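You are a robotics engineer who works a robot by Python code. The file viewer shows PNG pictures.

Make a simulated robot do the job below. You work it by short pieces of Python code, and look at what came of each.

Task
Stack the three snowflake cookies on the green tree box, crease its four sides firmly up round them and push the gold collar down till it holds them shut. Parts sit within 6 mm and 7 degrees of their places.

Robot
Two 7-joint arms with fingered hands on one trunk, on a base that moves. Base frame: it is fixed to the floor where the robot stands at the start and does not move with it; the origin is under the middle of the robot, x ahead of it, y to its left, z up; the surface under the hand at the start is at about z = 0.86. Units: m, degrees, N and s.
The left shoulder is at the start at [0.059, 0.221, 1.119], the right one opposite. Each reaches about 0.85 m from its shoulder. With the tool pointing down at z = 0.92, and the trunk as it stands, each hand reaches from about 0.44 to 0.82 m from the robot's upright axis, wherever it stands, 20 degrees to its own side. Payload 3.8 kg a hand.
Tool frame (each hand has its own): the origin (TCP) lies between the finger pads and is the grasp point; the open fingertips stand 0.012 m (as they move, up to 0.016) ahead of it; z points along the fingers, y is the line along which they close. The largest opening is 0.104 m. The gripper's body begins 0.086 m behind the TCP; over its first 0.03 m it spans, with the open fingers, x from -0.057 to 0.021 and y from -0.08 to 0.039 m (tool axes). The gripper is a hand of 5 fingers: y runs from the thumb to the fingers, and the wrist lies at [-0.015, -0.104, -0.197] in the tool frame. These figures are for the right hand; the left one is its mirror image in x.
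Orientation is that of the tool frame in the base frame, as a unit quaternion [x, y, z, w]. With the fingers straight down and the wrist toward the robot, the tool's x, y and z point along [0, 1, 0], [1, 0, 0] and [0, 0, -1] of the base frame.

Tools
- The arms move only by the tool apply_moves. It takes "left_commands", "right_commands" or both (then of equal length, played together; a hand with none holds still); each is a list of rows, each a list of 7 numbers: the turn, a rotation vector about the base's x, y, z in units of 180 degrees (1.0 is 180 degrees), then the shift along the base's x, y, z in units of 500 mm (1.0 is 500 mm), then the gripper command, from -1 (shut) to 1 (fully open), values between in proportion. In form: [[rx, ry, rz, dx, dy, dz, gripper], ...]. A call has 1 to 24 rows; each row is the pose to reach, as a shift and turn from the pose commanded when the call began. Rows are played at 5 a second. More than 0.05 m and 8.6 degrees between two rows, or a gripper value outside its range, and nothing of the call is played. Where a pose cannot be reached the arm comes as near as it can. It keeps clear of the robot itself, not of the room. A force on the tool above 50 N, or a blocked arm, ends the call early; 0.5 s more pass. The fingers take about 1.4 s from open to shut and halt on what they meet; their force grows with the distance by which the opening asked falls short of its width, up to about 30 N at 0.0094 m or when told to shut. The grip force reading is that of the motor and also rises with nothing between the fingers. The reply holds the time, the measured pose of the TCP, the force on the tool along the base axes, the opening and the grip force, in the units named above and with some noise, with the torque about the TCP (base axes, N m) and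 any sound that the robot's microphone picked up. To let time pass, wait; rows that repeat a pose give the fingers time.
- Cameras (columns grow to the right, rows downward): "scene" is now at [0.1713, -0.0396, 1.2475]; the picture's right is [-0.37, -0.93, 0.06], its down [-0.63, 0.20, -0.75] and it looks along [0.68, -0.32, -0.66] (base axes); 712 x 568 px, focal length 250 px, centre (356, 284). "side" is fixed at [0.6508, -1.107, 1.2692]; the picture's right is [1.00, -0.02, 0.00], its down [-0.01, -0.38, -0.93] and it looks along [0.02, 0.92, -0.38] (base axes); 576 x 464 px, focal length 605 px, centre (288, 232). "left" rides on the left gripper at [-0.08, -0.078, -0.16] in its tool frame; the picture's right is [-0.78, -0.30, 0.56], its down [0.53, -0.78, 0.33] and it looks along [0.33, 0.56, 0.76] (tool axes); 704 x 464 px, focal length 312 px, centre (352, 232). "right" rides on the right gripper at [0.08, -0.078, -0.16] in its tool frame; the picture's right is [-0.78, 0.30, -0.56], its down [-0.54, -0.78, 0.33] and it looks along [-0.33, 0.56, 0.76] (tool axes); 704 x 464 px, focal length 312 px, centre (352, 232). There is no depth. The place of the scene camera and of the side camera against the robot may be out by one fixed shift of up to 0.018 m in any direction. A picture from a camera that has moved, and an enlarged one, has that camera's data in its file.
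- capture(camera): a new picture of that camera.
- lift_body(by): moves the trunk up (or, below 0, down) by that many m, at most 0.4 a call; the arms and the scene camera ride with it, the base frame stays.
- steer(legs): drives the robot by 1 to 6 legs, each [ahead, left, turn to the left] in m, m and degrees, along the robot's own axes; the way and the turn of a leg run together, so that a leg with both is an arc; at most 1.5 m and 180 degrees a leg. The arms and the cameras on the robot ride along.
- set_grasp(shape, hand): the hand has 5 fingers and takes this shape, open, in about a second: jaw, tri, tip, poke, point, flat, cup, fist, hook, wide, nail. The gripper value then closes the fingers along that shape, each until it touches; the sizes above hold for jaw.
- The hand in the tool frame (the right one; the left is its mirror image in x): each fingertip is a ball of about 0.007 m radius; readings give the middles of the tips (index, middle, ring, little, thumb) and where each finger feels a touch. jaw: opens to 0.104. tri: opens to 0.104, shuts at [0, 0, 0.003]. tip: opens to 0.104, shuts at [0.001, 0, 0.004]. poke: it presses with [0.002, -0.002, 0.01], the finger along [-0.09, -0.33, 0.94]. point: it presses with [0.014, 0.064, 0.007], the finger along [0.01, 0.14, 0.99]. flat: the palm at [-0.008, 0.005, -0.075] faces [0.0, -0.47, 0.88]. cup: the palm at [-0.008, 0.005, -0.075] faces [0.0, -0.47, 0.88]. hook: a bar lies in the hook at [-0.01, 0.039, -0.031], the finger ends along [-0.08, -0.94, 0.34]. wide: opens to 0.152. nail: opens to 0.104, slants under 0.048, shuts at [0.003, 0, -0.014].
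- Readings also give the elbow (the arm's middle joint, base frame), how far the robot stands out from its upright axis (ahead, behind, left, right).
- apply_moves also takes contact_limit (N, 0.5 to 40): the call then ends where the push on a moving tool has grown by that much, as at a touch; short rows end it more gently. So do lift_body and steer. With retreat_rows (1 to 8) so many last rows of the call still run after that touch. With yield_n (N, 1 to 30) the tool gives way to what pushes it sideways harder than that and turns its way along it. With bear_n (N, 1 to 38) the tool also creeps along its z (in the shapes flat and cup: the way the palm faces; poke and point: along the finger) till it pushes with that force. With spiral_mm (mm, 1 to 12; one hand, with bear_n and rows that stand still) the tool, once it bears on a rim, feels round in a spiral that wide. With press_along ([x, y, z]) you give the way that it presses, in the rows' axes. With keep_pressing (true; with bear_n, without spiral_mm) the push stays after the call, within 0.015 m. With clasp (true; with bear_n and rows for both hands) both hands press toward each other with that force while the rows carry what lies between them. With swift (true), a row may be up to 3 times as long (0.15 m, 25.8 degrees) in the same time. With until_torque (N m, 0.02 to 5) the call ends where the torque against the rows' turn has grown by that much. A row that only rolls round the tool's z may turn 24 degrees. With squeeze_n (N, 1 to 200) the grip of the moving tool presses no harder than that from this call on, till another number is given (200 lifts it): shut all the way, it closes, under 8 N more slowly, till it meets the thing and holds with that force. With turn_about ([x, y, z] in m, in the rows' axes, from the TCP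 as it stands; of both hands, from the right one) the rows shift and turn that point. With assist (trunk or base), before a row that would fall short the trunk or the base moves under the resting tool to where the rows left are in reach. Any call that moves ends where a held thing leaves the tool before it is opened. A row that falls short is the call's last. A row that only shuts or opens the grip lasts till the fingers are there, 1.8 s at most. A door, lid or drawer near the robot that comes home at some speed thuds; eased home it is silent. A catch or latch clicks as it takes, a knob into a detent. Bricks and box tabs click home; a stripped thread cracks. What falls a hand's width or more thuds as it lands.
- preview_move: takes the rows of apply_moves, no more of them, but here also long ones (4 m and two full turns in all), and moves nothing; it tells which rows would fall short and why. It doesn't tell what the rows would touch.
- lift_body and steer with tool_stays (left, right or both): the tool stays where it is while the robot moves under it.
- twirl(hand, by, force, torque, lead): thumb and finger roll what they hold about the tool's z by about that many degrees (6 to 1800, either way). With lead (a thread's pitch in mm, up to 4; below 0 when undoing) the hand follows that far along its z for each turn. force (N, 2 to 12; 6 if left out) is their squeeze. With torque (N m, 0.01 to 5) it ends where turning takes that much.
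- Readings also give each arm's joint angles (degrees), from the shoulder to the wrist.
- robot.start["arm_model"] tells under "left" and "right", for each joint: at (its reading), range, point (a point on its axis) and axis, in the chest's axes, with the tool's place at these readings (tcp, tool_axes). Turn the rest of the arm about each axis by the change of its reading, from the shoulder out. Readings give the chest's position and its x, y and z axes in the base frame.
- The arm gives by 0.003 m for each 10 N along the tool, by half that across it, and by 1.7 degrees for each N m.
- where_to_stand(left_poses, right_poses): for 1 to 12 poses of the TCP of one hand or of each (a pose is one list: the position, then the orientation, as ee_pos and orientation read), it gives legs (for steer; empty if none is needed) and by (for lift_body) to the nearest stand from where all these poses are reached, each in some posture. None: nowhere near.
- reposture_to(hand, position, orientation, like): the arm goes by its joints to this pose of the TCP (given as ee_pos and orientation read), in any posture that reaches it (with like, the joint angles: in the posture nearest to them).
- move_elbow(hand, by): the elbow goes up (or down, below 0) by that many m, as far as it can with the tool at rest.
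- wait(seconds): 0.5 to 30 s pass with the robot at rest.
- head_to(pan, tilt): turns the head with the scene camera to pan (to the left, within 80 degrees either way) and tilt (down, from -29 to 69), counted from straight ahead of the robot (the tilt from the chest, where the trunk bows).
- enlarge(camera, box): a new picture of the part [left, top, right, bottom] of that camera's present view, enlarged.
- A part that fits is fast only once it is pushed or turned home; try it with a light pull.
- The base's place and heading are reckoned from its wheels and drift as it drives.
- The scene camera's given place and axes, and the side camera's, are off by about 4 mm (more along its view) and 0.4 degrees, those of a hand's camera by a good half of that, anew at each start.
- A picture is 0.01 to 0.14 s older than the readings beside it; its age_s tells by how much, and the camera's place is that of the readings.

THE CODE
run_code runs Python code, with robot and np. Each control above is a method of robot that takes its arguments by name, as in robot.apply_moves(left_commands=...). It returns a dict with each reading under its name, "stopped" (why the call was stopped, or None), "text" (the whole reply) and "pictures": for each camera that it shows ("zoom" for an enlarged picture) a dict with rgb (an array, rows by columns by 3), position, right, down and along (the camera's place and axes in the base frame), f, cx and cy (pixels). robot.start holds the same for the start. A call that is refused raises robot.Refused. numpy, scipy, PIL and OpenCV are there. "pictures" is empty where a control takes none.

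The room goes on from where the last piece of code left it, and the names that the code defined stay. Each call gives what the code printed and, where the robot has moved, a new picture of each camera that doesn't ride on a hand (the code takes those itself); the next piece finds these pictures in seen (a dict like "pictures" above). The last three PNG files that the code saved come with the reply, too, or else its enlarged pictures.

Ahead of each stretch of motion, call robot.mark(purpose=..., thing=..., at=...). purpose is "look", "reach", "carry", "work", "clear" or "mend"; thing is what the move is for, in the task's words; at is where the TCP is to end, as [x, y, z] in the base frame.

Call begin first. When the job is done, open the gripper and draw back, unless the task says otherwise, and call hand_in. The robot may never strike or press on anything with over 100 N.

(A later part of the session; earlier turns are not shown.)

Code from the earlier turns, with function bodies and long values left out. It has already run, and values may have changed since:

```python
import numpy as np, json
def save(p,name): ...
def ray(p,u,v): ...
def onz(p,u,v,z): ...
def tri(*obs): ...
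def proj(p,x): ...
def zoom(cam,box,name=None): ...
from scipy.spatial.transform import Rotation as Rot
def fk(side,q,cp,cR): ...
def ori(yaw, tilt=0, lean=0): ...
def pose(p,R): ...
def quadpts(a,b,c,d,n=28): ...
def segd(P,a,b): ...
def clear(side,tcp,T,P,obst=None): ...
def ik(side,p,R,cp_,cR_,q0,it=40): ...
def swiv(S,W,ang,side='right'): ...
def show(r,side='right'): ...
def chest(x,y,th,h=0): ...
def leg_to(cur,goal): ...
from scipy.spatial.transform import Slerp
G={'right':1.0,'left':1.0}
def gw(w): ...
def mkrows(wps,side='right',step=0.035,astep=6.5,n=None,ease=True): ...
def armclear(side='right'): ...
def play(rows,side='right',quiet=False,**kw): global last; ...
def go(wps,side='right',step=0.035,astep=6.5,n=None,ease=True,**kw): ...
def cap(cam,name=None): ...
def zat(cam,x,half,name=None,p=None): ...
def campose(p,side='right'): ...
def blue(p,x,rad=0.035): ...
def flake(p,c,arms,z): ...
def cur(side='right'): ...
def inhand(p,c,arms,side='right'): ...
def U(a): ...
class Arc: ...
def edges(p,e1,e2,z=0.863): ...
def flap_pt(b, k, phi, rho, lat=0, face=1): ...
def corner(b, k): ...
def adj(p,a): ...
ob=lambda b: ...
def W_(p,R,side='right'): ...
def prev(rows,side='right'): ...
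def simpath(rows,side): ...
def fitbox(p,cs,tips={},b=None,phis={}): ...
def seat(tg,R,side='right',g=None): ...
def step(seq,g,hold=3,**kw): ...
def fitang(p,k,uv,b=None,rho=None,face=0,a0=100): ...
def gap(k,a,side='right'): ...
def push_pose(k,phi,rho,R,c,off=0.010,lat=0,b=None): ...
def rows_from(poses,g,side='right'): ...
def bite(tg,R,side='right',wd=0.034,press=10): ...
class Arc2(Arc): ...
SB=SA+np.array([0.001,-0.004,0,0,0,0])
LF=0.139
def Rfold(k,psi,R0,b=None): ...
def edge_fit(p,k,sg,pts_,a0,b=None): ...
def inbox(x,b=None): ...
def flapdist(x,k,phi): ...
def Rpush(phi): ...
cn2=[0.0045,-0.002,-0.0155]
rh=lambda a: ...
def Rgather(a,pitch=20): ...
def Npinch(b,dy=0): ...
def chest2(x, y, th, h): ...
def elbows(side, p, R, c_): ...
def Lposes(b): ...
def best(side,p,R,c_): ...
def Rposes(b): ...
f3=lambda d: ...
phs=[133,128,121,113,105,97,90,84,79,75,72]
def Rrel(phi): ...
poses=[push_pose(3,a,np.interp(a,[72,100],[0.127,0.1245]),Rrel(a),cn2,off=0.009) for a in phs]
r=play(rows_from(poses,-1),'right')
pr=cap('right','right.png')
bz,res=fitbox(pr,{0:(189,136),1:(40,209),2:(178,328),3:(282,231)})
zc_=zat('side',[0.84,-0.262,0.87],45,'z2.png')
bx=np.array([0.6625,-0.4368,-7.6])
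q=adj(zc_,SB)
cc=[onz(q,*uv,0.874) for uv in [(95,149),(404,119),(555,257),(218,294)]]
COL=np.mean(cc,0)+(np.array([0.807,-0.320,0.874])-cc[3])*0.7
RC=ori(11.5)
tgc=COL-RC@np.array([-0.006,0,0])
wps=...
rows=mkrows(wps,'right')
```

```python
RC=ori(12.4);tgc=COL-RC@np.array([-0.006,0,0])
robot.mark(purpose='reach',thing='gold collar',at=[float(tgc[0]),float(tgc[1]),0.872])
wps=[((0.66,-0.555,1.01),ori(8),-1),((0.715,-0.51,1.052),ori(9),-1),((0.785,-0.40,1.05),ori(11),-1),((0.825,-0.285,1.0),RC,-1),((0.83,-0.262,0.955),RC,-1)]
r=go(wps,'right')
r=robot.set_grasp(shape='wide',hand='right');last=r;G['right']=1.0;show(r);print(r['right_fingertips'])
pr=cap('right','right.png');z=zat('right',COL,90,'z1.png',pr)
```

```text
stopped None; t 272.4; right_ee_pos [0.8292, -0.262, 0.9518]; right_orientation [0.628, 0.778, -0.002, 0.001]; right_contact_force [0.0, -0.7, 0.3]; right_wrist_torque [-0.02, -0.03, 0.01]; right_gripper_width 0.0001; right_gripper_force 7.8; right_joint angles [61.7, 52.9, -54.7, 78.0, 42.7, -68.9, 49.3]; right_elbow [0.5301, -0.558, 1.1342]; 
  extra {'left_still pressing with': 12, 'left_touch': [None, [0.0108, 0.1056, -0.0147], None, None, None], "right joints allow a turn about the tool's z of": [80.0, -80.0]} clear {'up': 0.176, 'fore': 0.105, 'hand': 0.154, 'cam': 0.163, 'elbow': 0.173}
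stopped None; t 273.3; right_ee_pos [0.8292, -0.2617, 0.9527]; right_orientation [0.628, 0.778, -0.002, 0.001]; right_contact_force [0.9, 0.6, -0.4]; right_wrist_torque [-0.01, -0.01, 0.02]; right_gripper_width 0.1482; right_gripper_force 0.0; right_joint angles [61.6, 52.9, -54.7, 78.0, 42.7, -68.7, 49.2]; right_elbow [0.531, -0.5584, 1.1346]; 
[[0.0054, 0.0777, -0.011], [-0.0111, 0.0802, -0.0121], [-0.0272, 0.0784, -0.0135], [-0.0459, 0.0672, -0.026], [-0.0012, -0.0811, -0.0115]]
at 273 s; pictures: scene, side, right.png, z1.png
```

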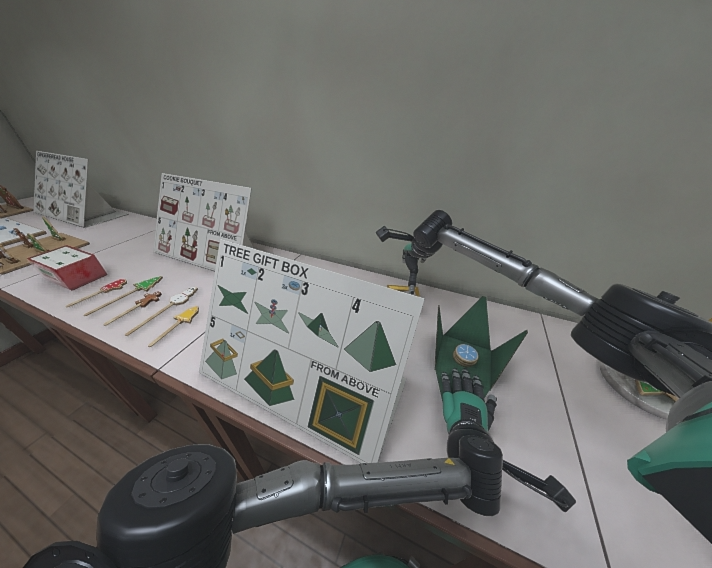

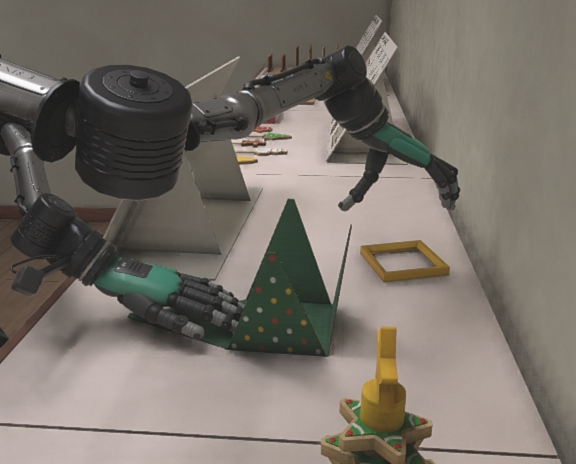

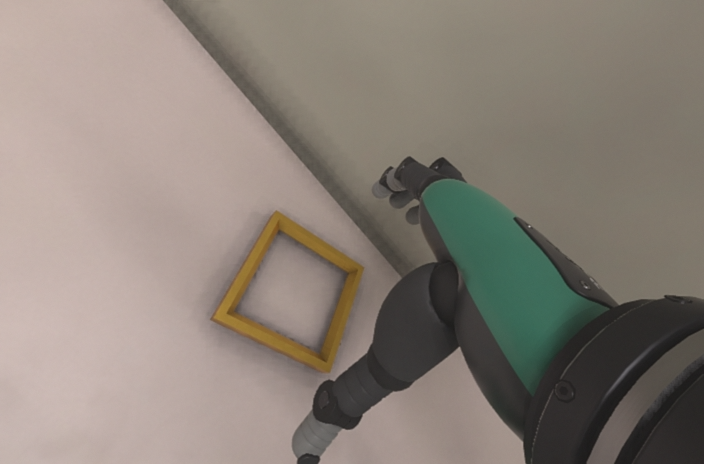

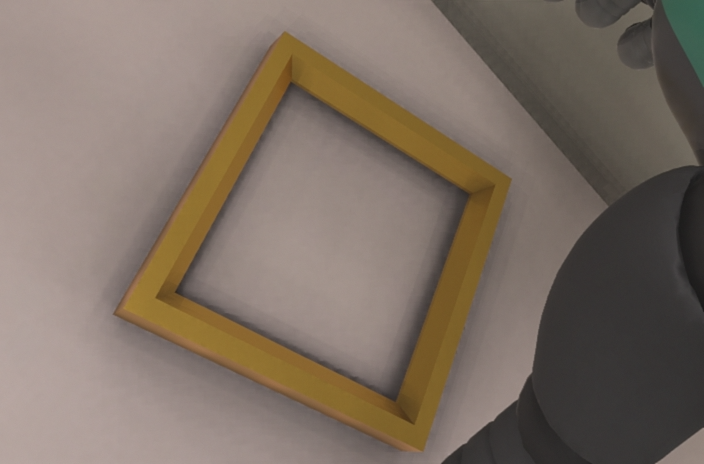

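```python
cc=[onz(z,*uv,0.874) for uv in [(115,313),(285,32),(512,179),(424,451)]];print(np.round(cc,4),np.mean(cc,0))
for i in range(4):d=cc[(i+1)%4]-cc[i];print(np.linalg.norm(d).round(4),np.degrees(np.arctan2(d[1],d[0])).round(1))
ci=[onz(z,*uv,0.874) for uv in [(156,297),(293,56),(497,184),(413,424)]];print([np.linalg.norm(ci[(i+1)%4]-ci[i]).round(4) for i in range(4)])
ci=[onz(z,*uv,0.8675) for uv in [(177,291),(291,83),(470,194),(396,401)]];print([np.linalg.norm(ci[(i+1)%4]-ci[i]).round(4) for i in range(4)])
print(onz(z,432,0,0.861),onz(z,608,205,0.861))
print(cur('right')[0])
```

```text
[[ 0.784  -0.218   0.874 ]
 [ 0.8844 -0.1978  0.874 ]
 [ 0.906  -0.2962  0.874 ]
 [ 0.8078 -0.3176  0.874 ]] [ 0.8456 -0.2574  0.874 ]
0.1025 11.3
0.1007 -77.6
0.1006 -167.7
0.1025 103.4
[np.float64(0.0881), np.float64(0.089), np.float64(0.0894), np.float64(0.0884)]
[np.float64(0.0771), np.float64(0.0781), np.float64(0.0779), np.float64(0.0779)]
[ 0.9523 -0.2306  0.861 ] [ 0.9409 -0.3461  0.861 ]
[ 0.8283 -0.2613  0.9518]
at 273 s; pictures: none, as the robot has not moved
```

```python
COL=np.array([0.8455,-0.2575,0.8675]);RC=ori(12.2);tgc=COL-RC@np.array([-0.005,0,0])
r=go([((0.84,-0.255,0.915),RC,0.62),((tgc[0],tgc[1],0.888),RC,0.58),((tgc[0],tgc[1],0.8745),RC,0.58)],'right',step=0.018)
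print(r['right_fingertips'],cur('right')[0])
z=zat('right',COL,110,'z1.png');zc_=zat('side',COL,45,'z2.png')
```

```text
stopped None; t 275.0; right_ee_pos [0.8452, -0.2517, 0.8759]; right_orientation [0.627, 0.779, 0.003, -0.001]; right_contact_force [0.8, 0.2, 0.5]; right_wrist_torque [0.0, 0.01, 0.02]; right_gripper_width 0.1226; right_gripper_force 0.0; right_joint angles [57.7, 46.2, -55.9, 65.8, 38.8, -58.3, 48.5]; right_elbow [0.5246, -0.5292, 1.1085]; 
  extra {'left_still pressing with': 12, 'left_touch': [None, [0.0104, 0.1052, -0.0146], None, None, None], "right joints allow a turn about the tool's z of": [60.0, -60.0]} clear {'up': 0.154, 'fore': 0.106, 'hand': 0.177, 'cam': 0.198, 'elbow': 0.147}
[[0.0063, 0.0674, -0.0019], [-0.0109, 0.0683, -0.0013], [-0.0271, 0.0678, -0.0051], [-0.0426, 0.064, -0.0251], [-0.0004, -0.0681, -0.0037]] [ 0.8454 -0.2519  0.8772]
at 275 s; pictures: scene, side, z1.png, z2.png
```

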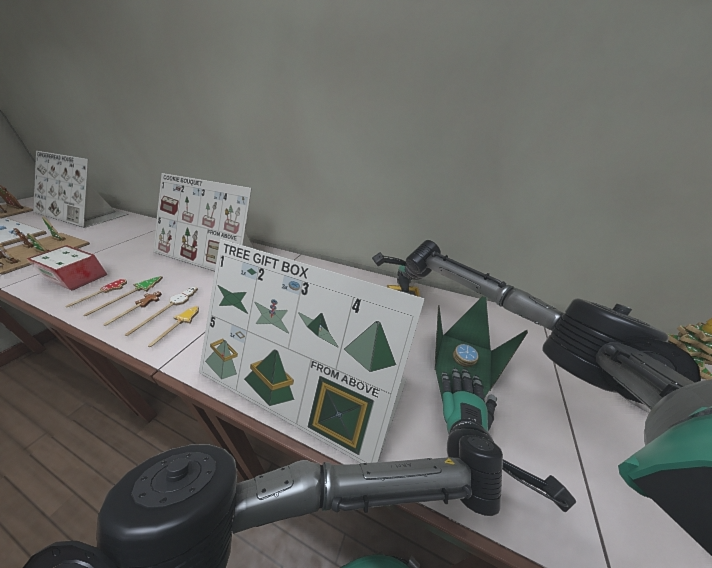

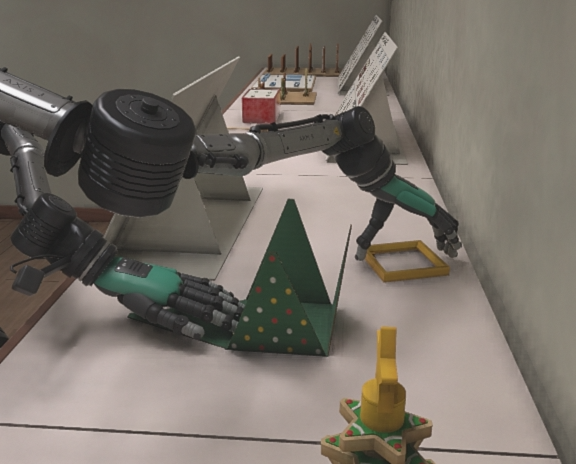

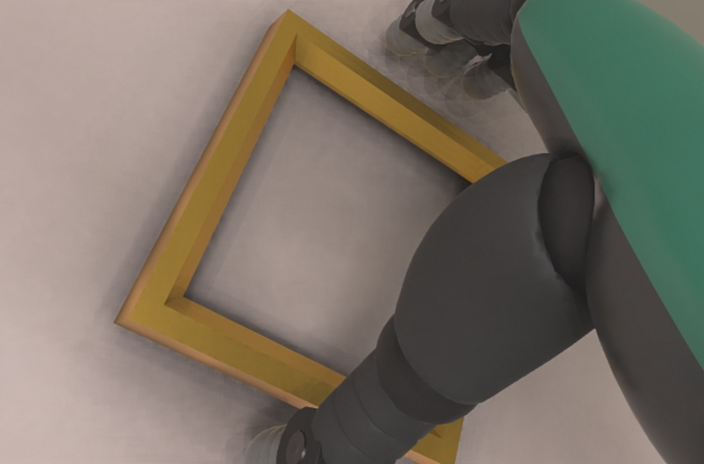

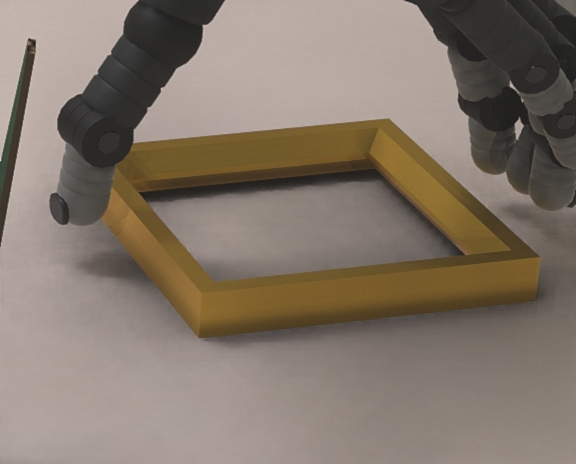

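```python
r=play([[0,0,0,0,0,-0.003/.5,0.54],[0,0,0,0,0,-0.0045/.5,0.45],[0,0,0,0,0,-0.0045/.5,0.3]]+[[0,0,0,0,0,-0.0045/.5,0.1]]*3,'right',squeeze_n=10)
print(r['right_fingertips'],cur('right')[0])
z=zat('right',COL,110,'z1.png');zc_=zat('side',COL,45,'z2.png')
```

```text
stopped None; t 277.3; right_ee_pos [0.8463, -0.2535, 0.873]; right_orientation [0.627, 0.779, 0.002, -0.001]; right_contact_force [0.3, -0.9, 2.5]; right_wrist_torque [0.02, 0.08, 0.03]; right_gripper_width 0.0993; right_gripper_force 9.3; right_joint angles [57.5, 46.1, -55.9, 65.5, 38.8, -57.9, 48.4]; right_elbow [0.5246, -0.5292, 1.1085]; 
  extra {'left_mean force': [-0.06, -0.16, 11.83], 'left_still pressing with': 12, 'left_touch': [None, [0.0108, 0.1053, -0.0158], None, None, None], 'right_mean force': [-0.4, -0.3, 1.49], 'right_touch': [[0.0057, 0.0515, -0.0006], [-0.011, 0.0525, 0.0045], [-0.0276, 0.0515, 0.0001], None, [-0.0001, -0.0504, -0.0012]], "right joints allow a turn about the tool's z of": [60.0, -60.0]} clear {'up': 0.154, 'fore': 0.106, 'hand': 0.178, 'cam': 0.197, 'elbow': 0.147}
[[0.0064, 0.0583, 0.0026], [-0.0109, 0.0567, 0.0041], [-0.0272, 0.0571, -0.0001], [-0.0431, 0.0536, -0.0174], [-0.0002, -0.0571, 0.0013]] [ 0.8453 -0.2528  0.8736]
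at 277 s; pictures: scene, side, z1.png, z2.png
```

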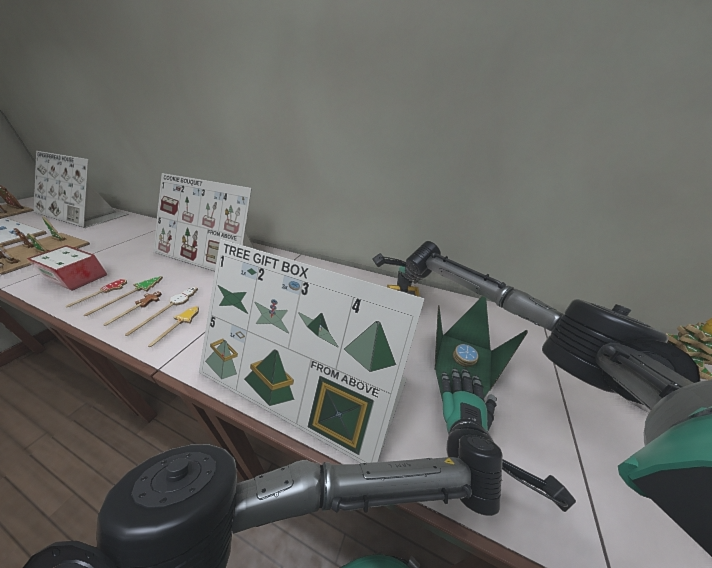

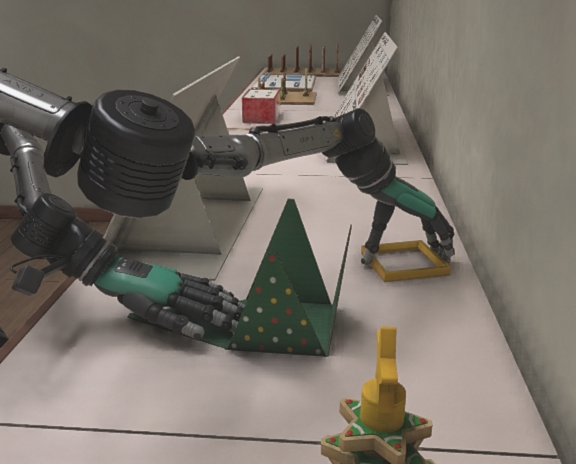

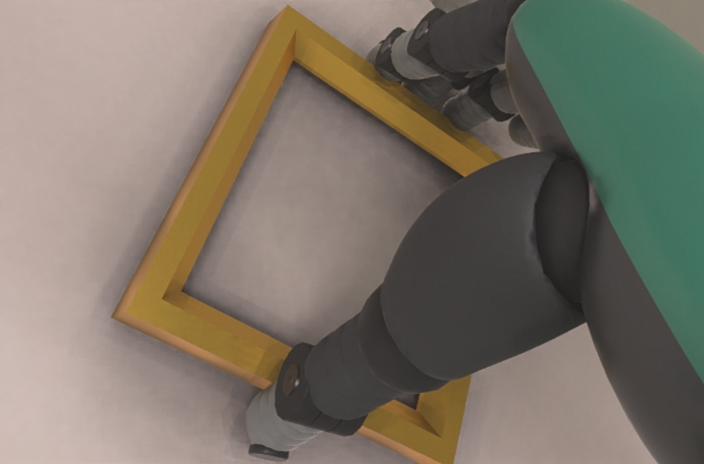

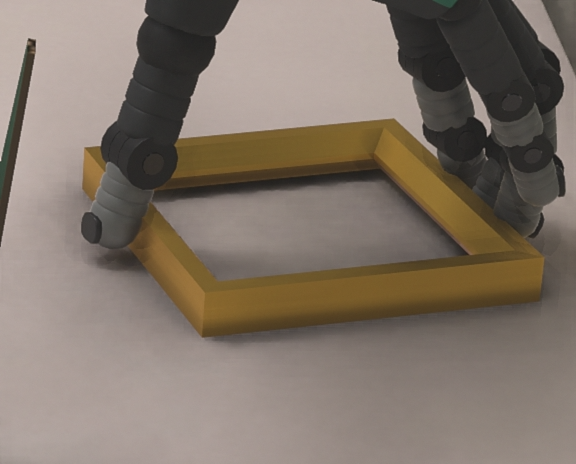

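```python
ps=seen['scene']
for uv in [(601,362),(603,380),(615,397),(640,410)]: print((onz(ps,*uv,0.868)+[-0.01,0.015,0]).round(3))
p,R=cur('right');PARK=np.array([0.755,-0.625,p[2]]);RP=ori(35)
wpsC=[((0.845,-0.255,0.90),RC,0.1),((0.838,-0.275,0.98),ori(14),0.1),((0.82,-0.35,1.045),ori(19),0.1),((0.795,-0.47,1.05),ori(27),0.1),((0.768,-0.59,1.02),ori(33),0.1),((0.757,-0.623,0.95),RP,0.1),((0.755,-0.625,0.885),RP,0.1)]
rows=mkrows(wpsC,'right');print(len(rows),prev(rows))
for o in simpath(rows,'right'):print(o)
```

```text
[ 0.755 -0.753  0.868]
[ 0.697 -0.734  0.868]
[ 0.656 -0.739  0.868]
[ 0.638 -0.774  0.868]
21 every row is in reach
right fingertips at the last pose, as now bent (base frame): [[0.8, -0.587, 0.88], [0.809, -0.602, 0.879], [0.818, -0.615, 0.883], [0.825, -0.63, 0.901], [0.709, -0.659, 0.881]]
(array([ 0.845, -0.254,  0.891]), array([ 0.53, -0.53,  1.12]), np.float64(0.0), 'fore', np.float64(0.105))
(array([ 0.845, -0.256,  0.911]), array([ 0.53, -0.54,  1.12]), np.float64(0.0), 'fore', np.float64(0.105))
(array([ 0.843, -0.261,  0.935]), array([ 0.53, -0.55,  1.13]), np.float64(0.0), 'fore', np.float64(0.108))
(array([ 0.841, -0.268,  0.961]), array([ 0.53, -0.56,  1.14]), np.float64(0.0), 'fore', np.float64(0.114))
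(array([ 0.837, -0.277,  0.985]), array([ 0.53, -0.57,  1.15]), np.float64(0.0), 'fore', np.float64(0.123))
(array([ 0.833, -0.296,  1.01 ]), array([ 0.53, -0.59,  1.16]), np.float64(0.0), 'fore', np.float64(0.137))
(array([ 0.826, -0.322,  1.034]), array([ 0.52, -0.61,  1.17]), np.float64(0.0), 'fore', np.float64(0.158))
(array([ 0.82 , -0.352,  1.045]), array([ 0.51, -0.64,  1.18]), np.float64(0.0), 'cam', np.float64(0.174))
(array([ 0.813, -0.384,  1.048]), array([ 0.49, -0.67,  1.2 ]), np.float64(0.0), 'cam', np.float64(0.172))
(array([ 0.805, -0.42 ,  1.049]), array([ 0.47, -0.7 ,  1.22]), np.float64(0.0), 'cam', np.float64(0.174))
(array([ 0.798, -0.457,  1.05 ]), array([ 0.45, -0.72,  1.24]), np.float64(0.0), 'cam', np.float64(0.184))
(array([ 0.79 , -0.493,  1.049]), array([ 0.43, -0.73,  1.26]), np.float64(0.0), 'cam', np.float64(0.2))
(array([ 0.782, -0.53 ,  1.043]), array([ 0.41, -0.74,  1.28]), np.float64(0.0), 'cam', np.float64(0.221))
(array([ 0.775, -0.564,  1.033]), array([ 0.39, -0.75,  1.29]), np.float64(0.0), 'cam', np.float64(0.243))
(array([ 0.768, -0.589,  1.021]), array([ 0.38, -0.75,  1.29]), np.float64(0.0), 'cam', np.float64(0.26))
(array([ 0.763, -0.606,  1.001]), array([ 0.38, -0.76,  1.29]), np.float64(0.0), 'cam', np.float64(0.273))
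(array([ 0.759, -0.619,  0.972]), array([ 0.38, -0.76,  1.28]), np.float64(0.0), 'up', np.float64(0.273))
(array([ 0.757, -0.623,  0.946]), array([ 0.38, -0.76,  1.28]), np.float64(0.0), 'up', np.float64(0.273))
(array([ 0.756, -0.624,  0.923]), array([ 0.39, -0.76,  1.27]), np.float64(0.0), 'up', np.float64(0.273))
(array([ 0.755, -0.625,  0.903]), array([ 0.4 , -0.75,  1.26]), np.float64(0.0), 'up', np.float64(0.273))
(array([ 0.755, -0.625,  0.885]), array([ 0.4 , -0.75,  1.25]), np.float64(0.0), 'up', np.float64(0.273))
at 277 s; pictures: scene, side
```

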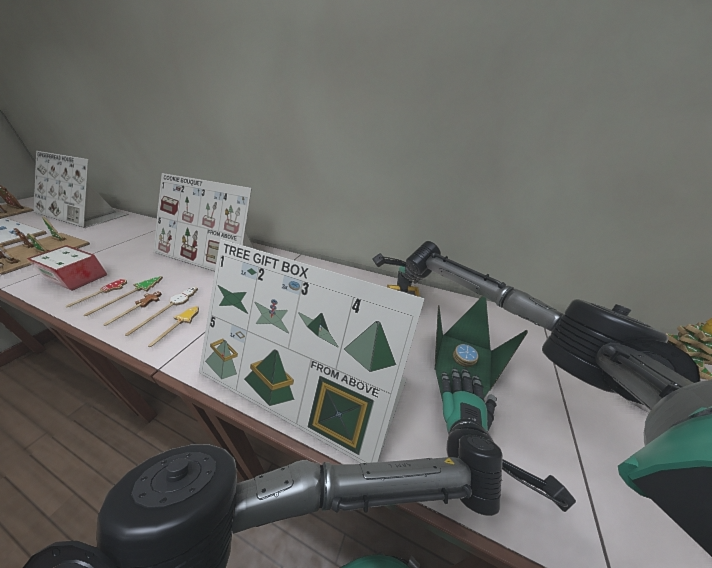

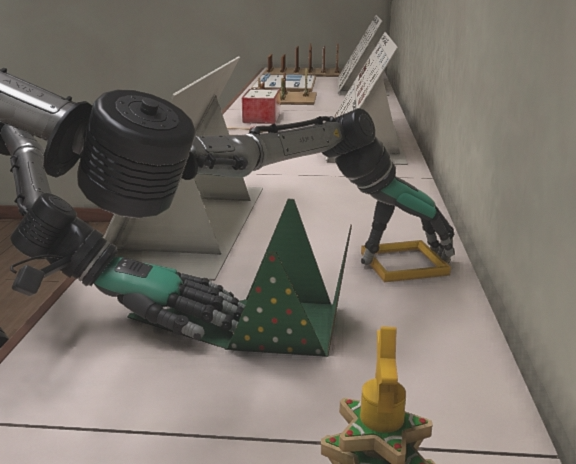

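```python
PARK=np.array([0.757,-0.613,0.873])
robot.mark(purpose='carry',thing='gold collar',at=[float(v) for v in PARK])
r=go([((0.845,-0.2535,0.885),RC,0.1),((0.844,-0.256,0.915),RC,0.1)],'right',step=0.012)
print(r['right_fingertips'],r.get('right_touch'))
z=zat('right',cur('right')[0],110,'z1.png');zc_=zat('side',cur('right')[0],45,'z2.png')
```

```text
stopped None; t 278.7; right_ee_pos [0.8451, -0.2571, 0.912]; right_orientation [0.627, 0.779, 0.0, 0.003]; right_contact_force [-0.2, -0.2, -1.3]; right_wrist_torque [0.03, 0.02, 0.03]; right_gripper_width 0.0973; right_gripper_force 10.5; right_joint angles [60.1, 49.0, -56.0, 70.0, 40.7, -62.4, 48.1]; right_elbow [0.529, -0.5398, 1.1254]; 
  extra {'left_still pressing with': 12, 'left_touch': [None, [0.0105, 0.1046, -0.0143], None, None, None], 'right_touch': [[0.006, 0.051, -0.0003], [-0.0109, 0.0513, 0.0037], [-0.0267, 0.0509, 0.0002], None, [0.0001, -0.0513, 0.0004]], "right joints allow a turn about the tool's z of": [70.0, -70.0]} clear {'up': 0.162, 'fore': 0.106, 'hand': 0.169, 'cam': 0.185, 'elbow': 0.155}
[[0.0057, 0.0572, 0.0031], [-0.0102, 0.0567, 0.0038], [-0.0272, 0.0571, -0.0001], [-0.0431, 0.052, -0.0173], [-0.0002, -0.0571, 0.0013]] [[0.006, 0.051, -0.0003], [-0.0109, 0.0513, 0.0037], [-0.0267, 0.0509, 0.0002], None, [0.0001, -0.0513, 0.0004]]
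at 279 s; pictures: scene, side, z1.png, z2.png
```

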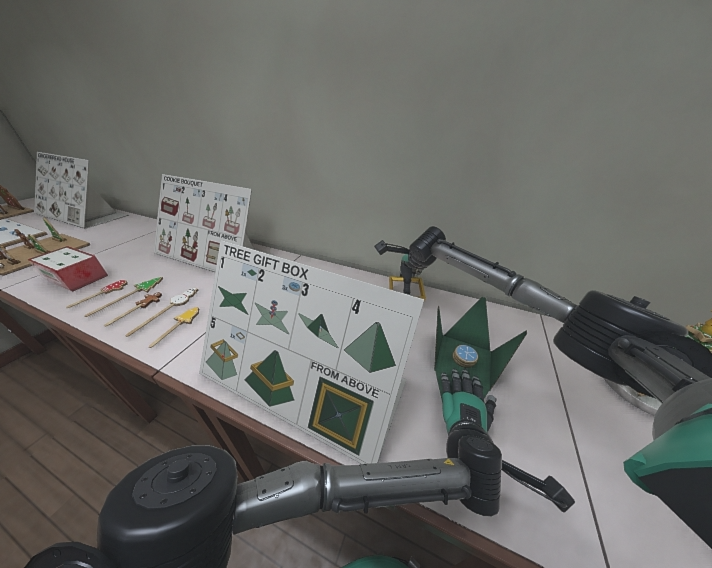

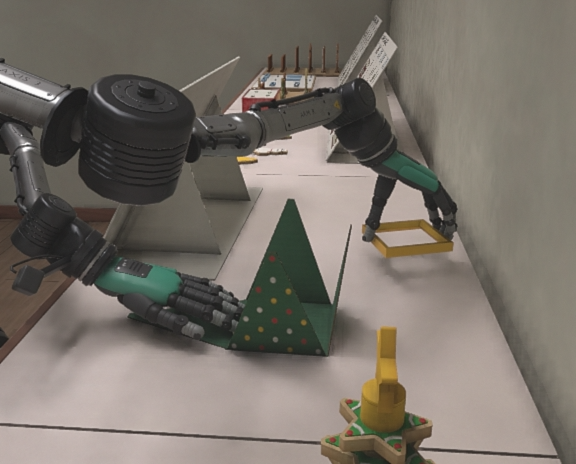

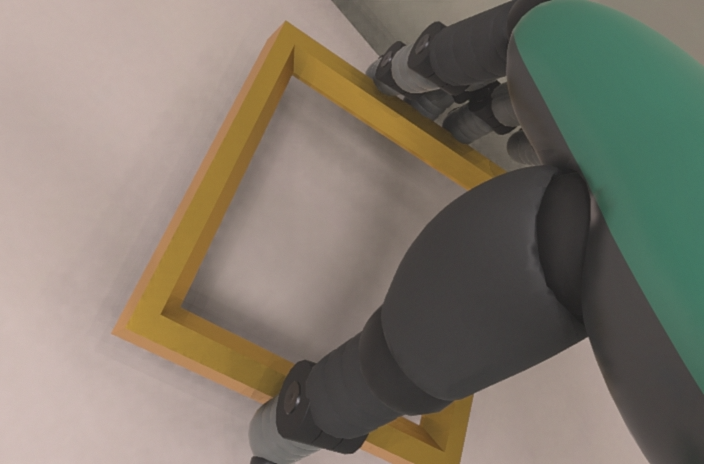

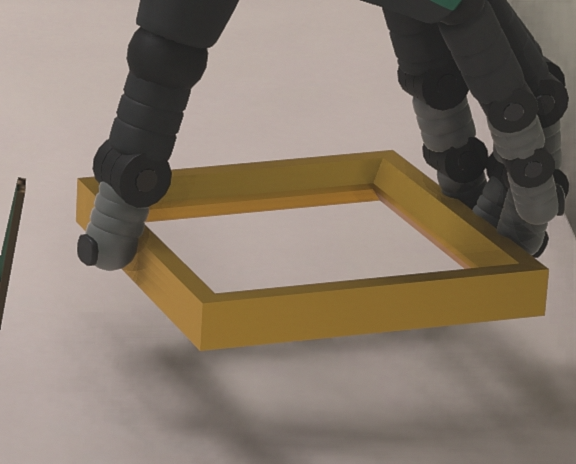

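```python
za=zoom('right',[200,180,460,380],'z1.png')
r=robot.wait(seconds=1.0);last=r;print(r.get('right_touch'),r['right_gripper_width'],r['right_gripper_force'])
zb=zoom('right',[200,180,460,380],'z2.png')
def gold(p):
    im=p['rgb'].astype(float);return (im[...,0]-im[...,2]>55)&(im[...,1]-im[...,2]>30)
for q_ in (za,zb):
    m=gold(q_);ys,xs=np.nonzero(m);print(m.sum(),xs.mean().round(2),ys.mean().round(2),ys.min(),xs.min())
```

```text
[[0.006, 0.0501, 0.0004], [-0.0113, 0.0508, 0.0041], [-0.0268, 0.0511, -0.0006], None, [-0.0001, -0.0516, 0.0001]] 0.0973 10.2
35434 289.4 236.56 23 124
34707 288.11 236.87 23 125
at 280 s; pictures: scene, side, z1.png, z2.png
```

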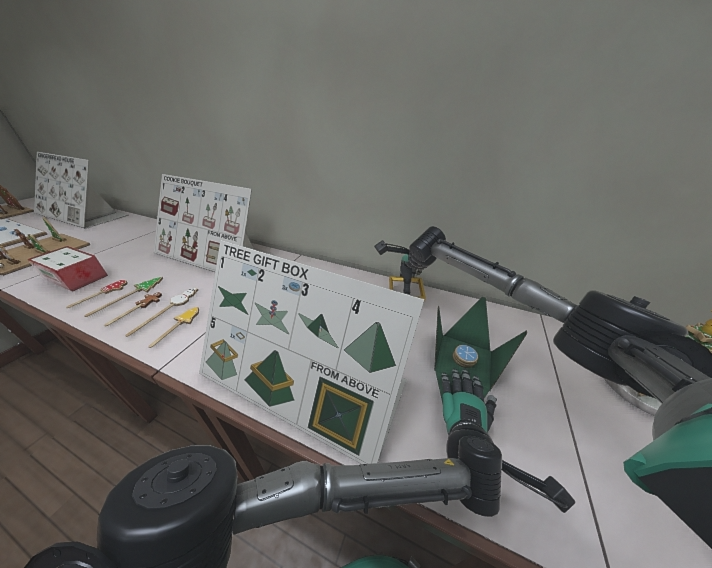

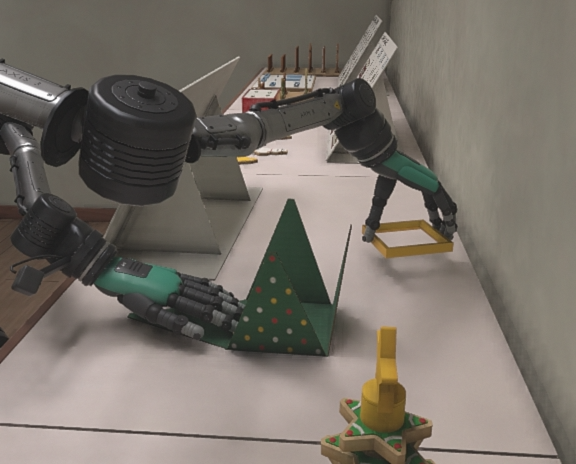

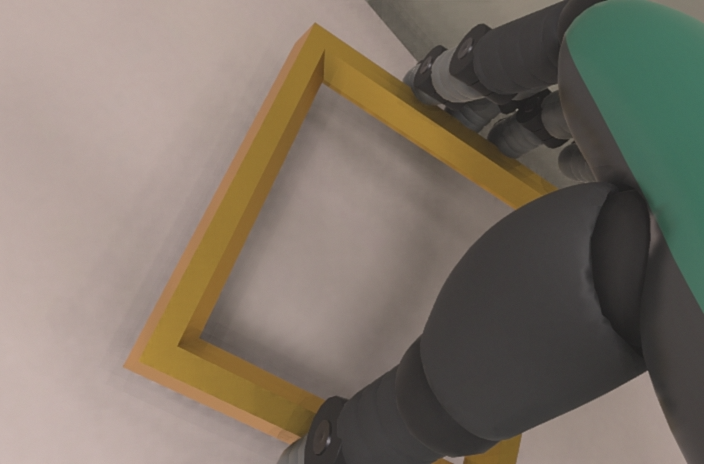

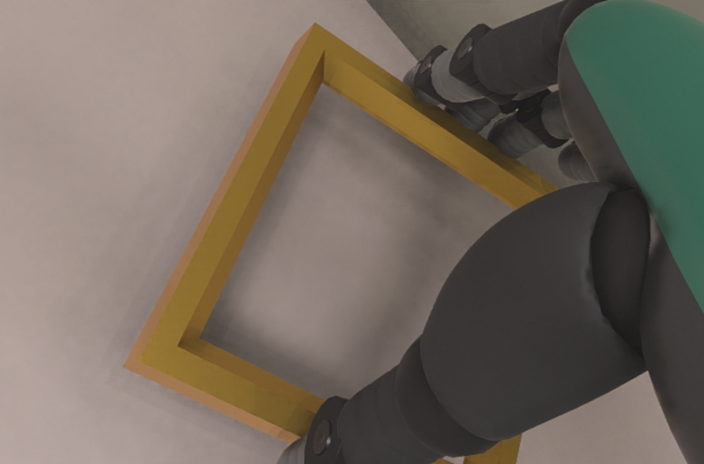

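```python
wpsC=[((0.838,-0.28,0.985),ori(14),0.1),((0.825,-0.355,1.04),ori(19),0.1),((0.803,-0.47,1.045),ori(27),0.1),((0.775,-0.58,1.015),ori(33),0.1),((0.759,-0.611,0.95),RP,0.1),((0.757,-0.613,0.89),RP,0.1)]
r=go(wpsC,'right',step=0.03)
print(r.get('right_touch'))
p,R=cur('right')
if r['stopped'] is None:
    n=6
    r=play([[0,0,0,0,0,-(p[2]-0.8715)*i/n/.5,0.1] for i in range(1,n+1)],'right',contact_limit=3)
z=zat('right',cur('right')[0],110,'z1.png')
```

```text
stopped None; t 284.6; right_ee_pos [0.7579, -0.6111, 0.8889]; right_orientation [0.461, 0.887, 0.002, 0.0]; right_contact_force [0.0, 0.5, -1.2]; right_wrist_torque [-0.01, 0.01, -0.03]; right_gripper_width 0.0991; right_gripper_force 10.1; right_joint angles [60.2, 105.5, -90.5, 89.1, 125.1, -23.4, -35.3]; right_elbow [0.4056, -0.7482, 1.2546]; 
  extra {'left_still pressing with': 12, 'left_touch': [None, [0.0102, 0.1047, -0.0165], None, None, None], 'right_touch': [[0.0064, 0.0506, 0.0014], [-0.0114, 0.0514, 0.0041], [-0.0268, 0.051, 0.0003], None, [-0.0014, -0.051, 0.0005]], "right joints allow a turn about the tool's z of": [0.0, -90.0]} clear {'up': 0.272, 'fore': 0.349, 'hand': 0.343, 'cam': 0.289, 'elbow': 0.394}
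[[0.0064, 0.0506, 0.0014], [-0.0114, 0.0514, 0.0041], [-0.0268, 0.051, 0.0003], None, [-0.0014, -0.051, 0.0005]]
stopped None; t 286.2; right_ee_pos [0.7561, -0.6125, 0.8743]; right_orientation [0.461, 0.887, 0.002, 0.0]; right_contact_force [0.1, 0.5, 0.5]; right_wrist_torque [0.0, 0.08, -0.02]; right_gripper_width 0.0991; right_gripper_force 9.7; right_joint angles [61.0, 104.3, -93.2, 87.9, 127.6, -21.8, -38.1]; right_elbow [0.4121, -0.7476, 1.25]; 
  extra {'left_still pressing with': 12, 'left_touch': [None, [0.0107, 0.1051, -0.0145], None, None, None], 'right_touch': [[0.0057, 0.051, -0.0002], [-0.0116, 0.0511, 0.0044], [-0.0261, 0.0514, -0.0011], None, [-0.0011, -0.0505, -0.0001]], "right joints allow a turn about the tool's z of": [0.0, -90.0]} clear {'up': 0.272, 'fore': 0.351, 'hand': 0.34, 'cam': 0.294, 'elbow': 0.39}
at 286 s; pictures: scene, side, z1.png
```

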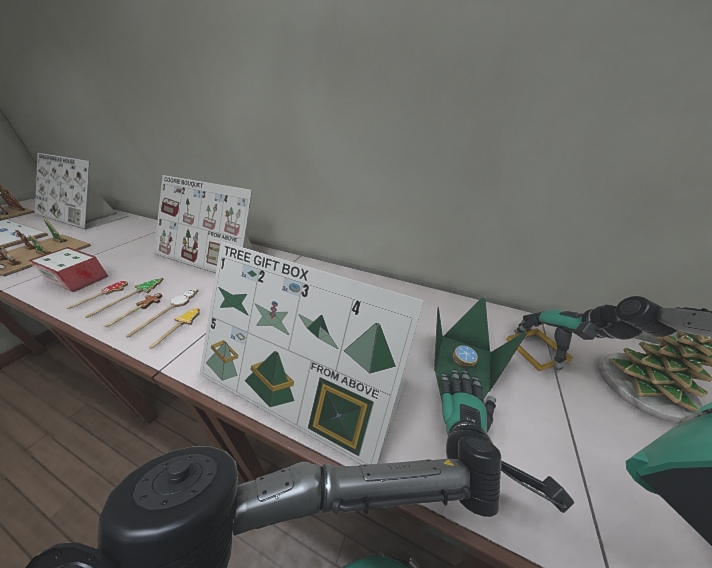

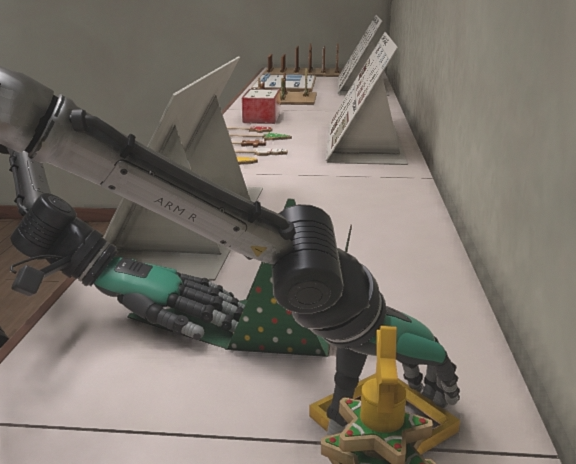

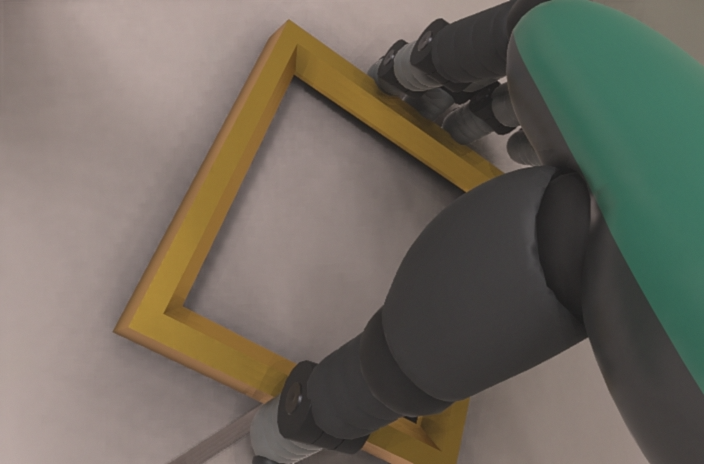

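```python
def Rhold(psi=-72,b=None):
    b=bx if b is None else b
    return Rfold(3,psi,ori(b[2]),b)
Hh=flap_pt(bx,3,81,0.074,0,0);print(Hh)
pre=Hh+U(bx[2]-90)*0.055+[0,0,0.018]
wpsH=[((0.7565,-0.6125,0.876),RP,0.55),((0.754,-0.612,0.90),RP,0.6),((0.735,-0.607,0.94),Rfold(3,-15,ori(22)),0.5),((0.69,-0.585,0.958),Rfold(3,-45,ori(5)),0.3),(pre,Rhold(),0.2)]
rows=mkrows(wpsH,'right');print(len(rows),prev(rows))
p0,R0_=cur('right');q=np.array(last['right_joint angles'],float);c_=(np.array(last['chest position']),np.array(last['chest axes']).T)
tree=np.array([[0.708+r_*np.cos(a),-0.85+r_*np.sin(a),z_] for z_,r_ in [(0.87,0.115),(0.9,0.1),(0.95,0.08),(1.0,0.055),(1.04,0.035),(1.1,0.025)] for a in np.linspace(0,6.28,16)]+[[0.43,-0.85,z_] for z_ in np.linspace(0.86,1.065,8)])
for r_ in rows:
    R=Rot.from_rotvec(np.array(r_[:3])*np.pi).as_matrix()@R0_;p=p0+np.array(r_[3:6])*.5
    q,e,F=ik('right',p,R,*c_,q,30);cl=clear('right',*F,obst=tree);print(p.round(3),q.round(0),F[2][3].round(2),F[2][5].round(2),round(e,3),min(cl,key=cl.get),round(min(cl.values()),3),(p+R@[0.08,-0.078,-0.16]).round(2))
```

```text
[ 0.6532 -0.5066  0.9351]
17 every row is in reach
right fingertips at the last pose, as now bent (base frame): [[0.703, -0.563, 0.958], [0.703, -0.567, 0.941], [0.702, -0.576, 0.927], [0.694, -0.596, 0.917], [0.59, -0.551, 0.951]]
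[ 0.755 -0.612  0.892] [ 60. 106. -90.  90. 124. -24. -34.] [ 0.4  -0.75  1.26] [ 0.68 -0.68  1.09] 0.0 hand 0.089 [ 0.65 -0.59  1.05]
[ 0.752 -0.612  0.907] [ 59. 108. -88.  92. 123. -25. -32.] [ 0.4  -0.75  1.27] [ 0.67 -0.68  1.1 ] 0.0 fore 0.094 [ 0.64 -0.59  1.07]
[ 0.749 -0.611  0.919] [ 60. 111. -88.  94. 125. -24. -31.] [ 0.39 -0.76  1.27] [ 0.67 -0.69  1.11] 0.0 fore 0.092 [ 0.64 -0.59  1.08]
[ 0.744 -0.609  0.93 ] [ 62. 113. -90.  96. 129. -23. -30.] [ 0.38 -0.76  1.27] [ 0.66 -0.7   1.12] 0.0 fore 0.088 [ 0.64 -0.6   1.09]
[ 0.738 -0.608  0.938] [ 66. 116. -94.  98. 135. -20. -31.] [ 0.36 -0.77  1.27] [ 0.64 -0.71  1.12] 0.0 fore 0.085 [ 0.63 -0.6   1.1 ]
[ 0.731 -0.606  0.943] [ 71. 118. -98. 100. 140. -19. -32.] [ 0.35 -0.77  1.27] [ 0.63 -0.71  1.11] 0.0 fore 0.084 [ 0.62 -0.61  1.11]
[ 0.723 -0.602  0.948] [  76.  120. -102.  101.  144.  -19.  -33.] [ 0.33 -0.78  1.26] [ 0.62 -0.72  1.11] 0.0 hand 0.083 [ 0.62 -0.61  1.11]
[ 0.715 -0.598  0.952] [  81.  123. -106.  103.  149.  -19.  -34.] [ 0.32 -0.78  1.25] [ 0.6  -0.73  1.1 ] 0.0 hand 0.082 [ 0.61 -0.62  1.11]
[ 0.706 -0.593  0.956] [  86.  125. -110.  104.  153.  -20.  -35.] [ 0.3  -0.79  1.24] [ 0.59 -0.73  1.09] 0.0 hand 0.081 [ 0.6  -0.63  1.12]
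[ 0.697 -0.588  0.958] [  91.  128. -114.  105.  156.  -21.  -36.] [ 0.29 -0.79  1.22] [ 0.58 -0.73  1.08] 0.0 fore 0.073 [ 0.59 -0.64  1.12]
[ 0.688 -0.584  0.958] [  95.  131. -118.  106.  159.  -22.  -36.] [ 0.28 -0.79  1.21] [ 0.57 -0.74  1.07] 0.0 fore 0.061 [ 0.59 -0.64  1.11]
[ 0.679 -0.579  0.958] [  99.  133. -121.  106.  162.  -24.  -36.] [ 0.26 -0.79  1.2 ] [ 0.56 -0.74  1.06] 0.0 fore 0.052 [ 0.58 -0.65  1.11]
[ 0.671 -0.575  0.958] [ 103.  136. -124.  106.  162.  -25.  -35.] [ 0.25 -0.79  1.18] [ 0.55 -0.74  1.04] 0.0 fore 0.047 [ 0.57 -0.66  1.1 ]
[ 0.664 -0.571  0.957] [ 107.  139. -126.  107.  162.  -27.  -33.] [ 0.24 -0.78  1.17] [ 0.54 -0.74  1.03] 0.0 fore 0.045 [ 0.57 -0.66  1.1 ]
[ 0.657 -0.567  0.956] [ 110.  141. -128.  106.  162.  -29.  -31.] [ 0.23 -0.78  1.15] [ 0.53 -0.74  1.02] 0.0 fore 0.046 [ 0.56 -0.67  1.09]
[ 0.651 -0.564  0.954] [ 112.  143. -130.  106.  162.  -30.  -30.] [ 0.22 -0.78  1.14] [ 0.52 -0.74  1.01] 0.0 fore 0.049 [ 0.56 -0.67  1.08]
[ 0.646 -0.561  0.953] [ 114.  144. -131.  106.  162.  -32.  -29.] [ 0.22 -0.77  1.13] [ 0.52 -0.74  1.  ] 0.0 fore 0.052 [ 0.55 -0.68  1.08]
at 286 s; pictures: scene, side
```

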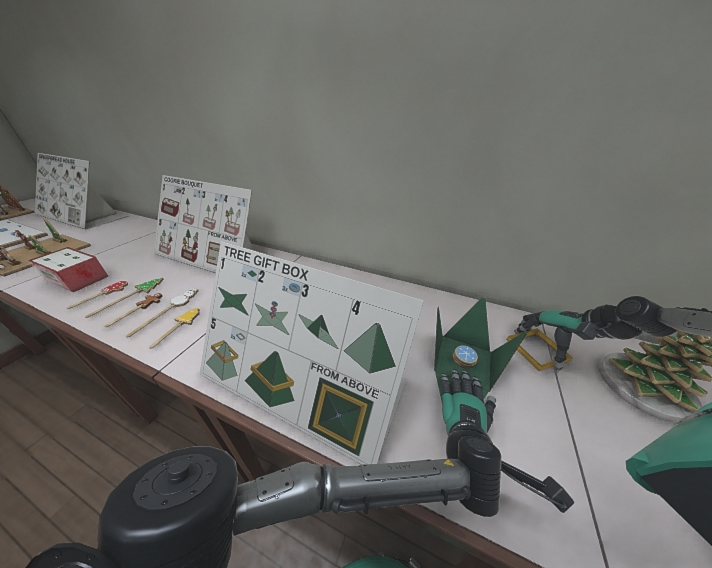

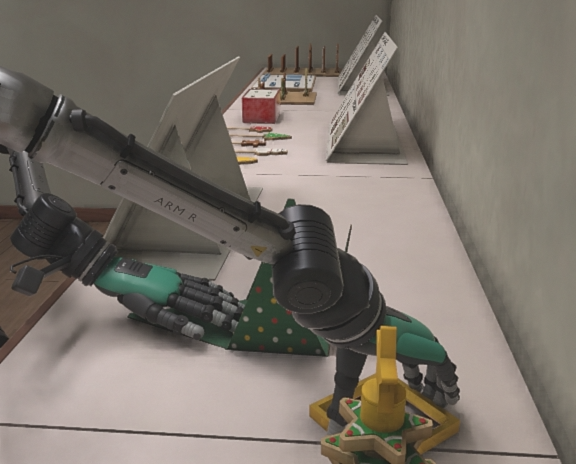

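```python
def simseq(side,q,seq,verbose=1):
    out=[]
    for p,R,c_ in seq:
        q,e,F=ik(side,p,R,*c_,q,40);a=clear(side,*F);b=clear(side,*F,obst=tree)
        out.append((np.round(p,3),q.round(0),F[2][3].round(2),F[2][5].round(2),round(e,3),'card',round(min(a.values()),3),'tree',round(min(b.values()),3)))
    for o in (out[::verbose]+[out[-1]] if verbose>1 else out):print(*o)
    return q
def interp(a,b,n):
    S=Slerp([0,1],Rot.from_matrix([a[1],b[1]]));return [(np.array(a[0])+(np.array(b[0])-np.array(a[0]))*t,S(t).as_matrix()) for t in np.arange(1,n+1)/n]
S0_=np.array([0.0953,-0.343,39.1]);SA_=np.array([0.04,-0.43,12.])
cs=[chest2(*(S0_+(SA_-S0_)*t),1) for t in np.linspace(0,1,10)]+[chest2(*SA_,h) for h in np.linspace(1,0.25,5)]
hov=(np.array([0.735,-0.605,0.945]),Rfold(3,-8,ori(22)))
q=np.array(last['right_joint angles'],float)
print('right')
q=simseq('right',q,[(*x,cs[0]) for x in interp(cur('right'),hov,5)]+[(*hov,c) for c in cs],4)
qR=simseq('right',q,[(*x,cs[-1]) for x in interp(hov,(pre,Rhold(-66)),12)+interp((pre,Rhold(-66)),(Hh,Rhold(-66)),3)],3)
print('left')
pl_,Rl_=cur('left');lh=(pl_+[0,0,0.075],Rl_)
q=np.array(last['left_joint angles'],float)
q=simseq('left',q,[(*x,cs[0]) for x in interp((pl_,Rl_),lh,3)]+[(*lh,c) for c in cs],4)
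LPs=Lposes(bx);up=(LPs['pinch'][0]+[0,0,0.05],LPs['pinch'][1])
q=simseq('left',q,[(*x,cs[-1]) for x in interp(lh,up,14)+interp(up,LPs['pinch'],2)+interp(LPs['pinch'],LPs['mid'],8)+interp(LPs['mid'],LPs['end'],8)],3)
```

```text
right
[ 0.752 -0.612  0.889] [ 60. 107. -91.  91. 126. -21. -33.] [ 0.4  -0.75  1.26] [ 0.67 -0.69  1.08] 0.0 card 0.273 tree 0.084
[ 0.735 -0.605  0.945] [ 54. 117. -83. 102. 122. -18. -15.] [ 0.37 -0.76  1.3 ] [ 0.64 -0.68  1.13] 0.0 card 0.263 tree 0.106
[ 0.735 -0.605  0.945] [ 39.  99. -57.  96.  98. -26.   7.] [ 0.36 -0.8   1.25] [ 0.64 -0.68  1.13] 0.0 card 0.263 tree 0.106
[ 0.735 -0.605  0.945] [ 51.  64. -48.  82.  74. -48.   9.] [ 0.34 -0.82  1.14] [ 0.64 -0.68  1.13] 0.0 card 0.263 tree 0.051
[ 0.735 -0.605  0.945] [ 61.  51. -50.  75.  69. -54.   7.] [ 0.34 -0.81  1.11] [ 0.64 -0.68  1.13] 0.0 card 0.263 tree 0.038
[ 0.735 -0.605  0.945] [ 67.  55. -47.  82.  70. -62.  10.] [ 0.35 -0.82  1.07] [ 0.64 -0.68  1.13] 0.0 card 0.263 tree 0.013
[ 0.728 -0.601  0.946] [ 64.  57. -45.  84.  73. -59.  13.] [ 0.34 -0.83  1.06] [ 0.63 -0.69  1.13] 0.0 card 0.267 tree 0.009
[ 0.705 -0.59   0.948] [ 55.  62. -40.  90.  81. -51.  23.] [ 0.31 -0.85  1.06] [ 0.61 -0.72  1.1 ] 0.0 card 0.283 tree -0.001
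[ 0.683 -0.579  0.95 ] [ 45.  68. -36.  97.  89. -38.  32.] [ 0.28 -0.87  1.06] [ 0.58 -0.73  1.08] 0.0 card 0.3 tree -0.006
[ 0.661 -0.568  0.952] [ 34.  74. -33. 103.  98. -23.  40.] [ 0.25 -0.89  1.07] [ 0.54 -0.73  1.04] 0.0 card 0.316 tree -0.002
[ 0.648 -0.543  0.947] [ 32.  75. -38. 108.  94. -11.  53.] [ 0.25 -0.89  1.07] [ 0.52 -0.71  1.01] 0.0 card 0.287 tree 0.013
[ 0.653 -0.507  0.935] [ 36.  68. -41. 107.  70. -14.  73.] [ 0.27 -0.88  1.04] [ 0.53 -0.68  1.  ] 0.0 card 0.25 tree 0.03
left
[ 0.523 -0.436  0.846] [  58.  -20. -105.   78.    7.  -64.   77.] [ 0.22 -0.12  1.07] [ 0.37 -0.41  1.01] 0.0 card 0.067 tree 0.315
[ 0.523 -0.436  0.896] [ 63. -16. -99.  86.  12. -69.  75.] [ 0.24 -0.11  1.09] [ 0.37 -0.41  1.06] 0.0 card 0.069 tree 0.315
[ 0.523 -0.436  0.896] [ 66.  -1. -95.  93.  12. -71.  77.] [ 0.25 -0.11  1.09] [ 0.37 -0.41  1.06] 0.0 card 0.069 tree 0.315
[ 0.523 -0.436  0.896] [ 67.  17. -92. 102.  12. -72.  80.] [ 0.26 -0.1   1.1 ] [ 0.37 -0.41  1.06] 0.0 card 0.069 tree 0.315
[ 0.523 -0.436  0.896] [ 74.  17. -87. 109.  17. -80.  77.] [ 0.28 -0.09  1.05] [ 0.37 -0.41  1.06] 0.0 card 0.068 tree 0.315
[ 0.523 -0.436  0.896] [ 76.  17. -85. 111.  19. -83.  76.] [ 0.29 -0.09  1.04] [ 0.37 -0.41  1.06] 0.0 card 0.064 tree 0.315
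[ 0.52  -0.434  0.897] [ 75.  15. -85. 110.  18. -89.  80.] [ 0.3  -0.1   1.03] [ 0.37 -0.42  1.06] 0.0 card 0.067 tree 0.305
[ 0.511 -0.429  0.898] [  73.    7.  -82.  106.   18. -105.   92.] [ 0.3  -0.14  1.02] [ 0.37 -0.46  1.07] 0.0 card 0.07 tree 0.285
[ 0.501 -0.424  0.9  ] [  81.    2.  -87.   99.   32. -113.  113.] [ 0.32 -0.16  1.06] [ 0.39 -0.49  1.08] 0.006 card 0.07 tree 0.28
[ 0.492 -0.419  0.901] [  96.   -3.  -97.   91.   58. -113.  136.] [ 0.34 -0.19  1.13] [ 0.41 -0.51  1.09] 0.0 card 0.077 tree 0.285
[ 0.482 -0.414  0.903] [ 101.   -7. -101.   82.   76. -113.  151.] [ 0.34 -0.21  1.15] [ 0.44 -0.51  1.1 ] 0.0 card 0.077 tree 0.288
[ 0.479 -0.412  0.853] [  98.   -9. -106.   77.   78. -109.  156.] [ 0.34 -0.22  1.14] [ 0.45 -0.51  1.05] 0.0 card 0.061 tree 0.276
[ 0.519 -0.416  0.897] [ 104.   -9. -105.   78.   74. -106.  147.] [ 0.34 -0.22  1.16] [ 0.46 -0.51  1.09] 0.0 card 0.072 tree 0.278
[ 0.559 -0.42   0.94 ] [ 109.   -8. -104.   77.   70. -101.  137.] [ 0.33 -0.21  1.19] [ 0.47 -0.5   1.13] 0.0 card 0.079 tree 0.286
[ 0.599 -0.424  0.966] [ 111.   -8. -105.   75.   65.  -95.  131.] [ 0.33 -0.21  1.2 ] [ 0.48 -0.5   1.14] 0.0 card 0.077 tree 0.288
[ 0.639 -0.43   0.955] [ 110.  -10. -109.   71.   58.  -87.  130.] [ 0.33 -0.22  1.19] [ 0.5  -0.49  1.11] 0.0 card 0.064 tree 0.274
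[ 0.68  -0.435  0.944] [ 107.  -12. -113.   65.   50.  -79.  131.] [ 0.33 -0.23  1.18] [ 0.51 -0.49  1.08] 0.0 card 0.05 tree 0.259
[ 0.693 -0.436  0.94 ] [ 106.  -13. -115.   63.   48.  -76.  132.] [ 0.33 -0.23  1.17] [ 0.52 -0.49  1.07] 0.0 card 0.045 tree 0.254
at 286 s; pictures: none, as the robot has not moved
```

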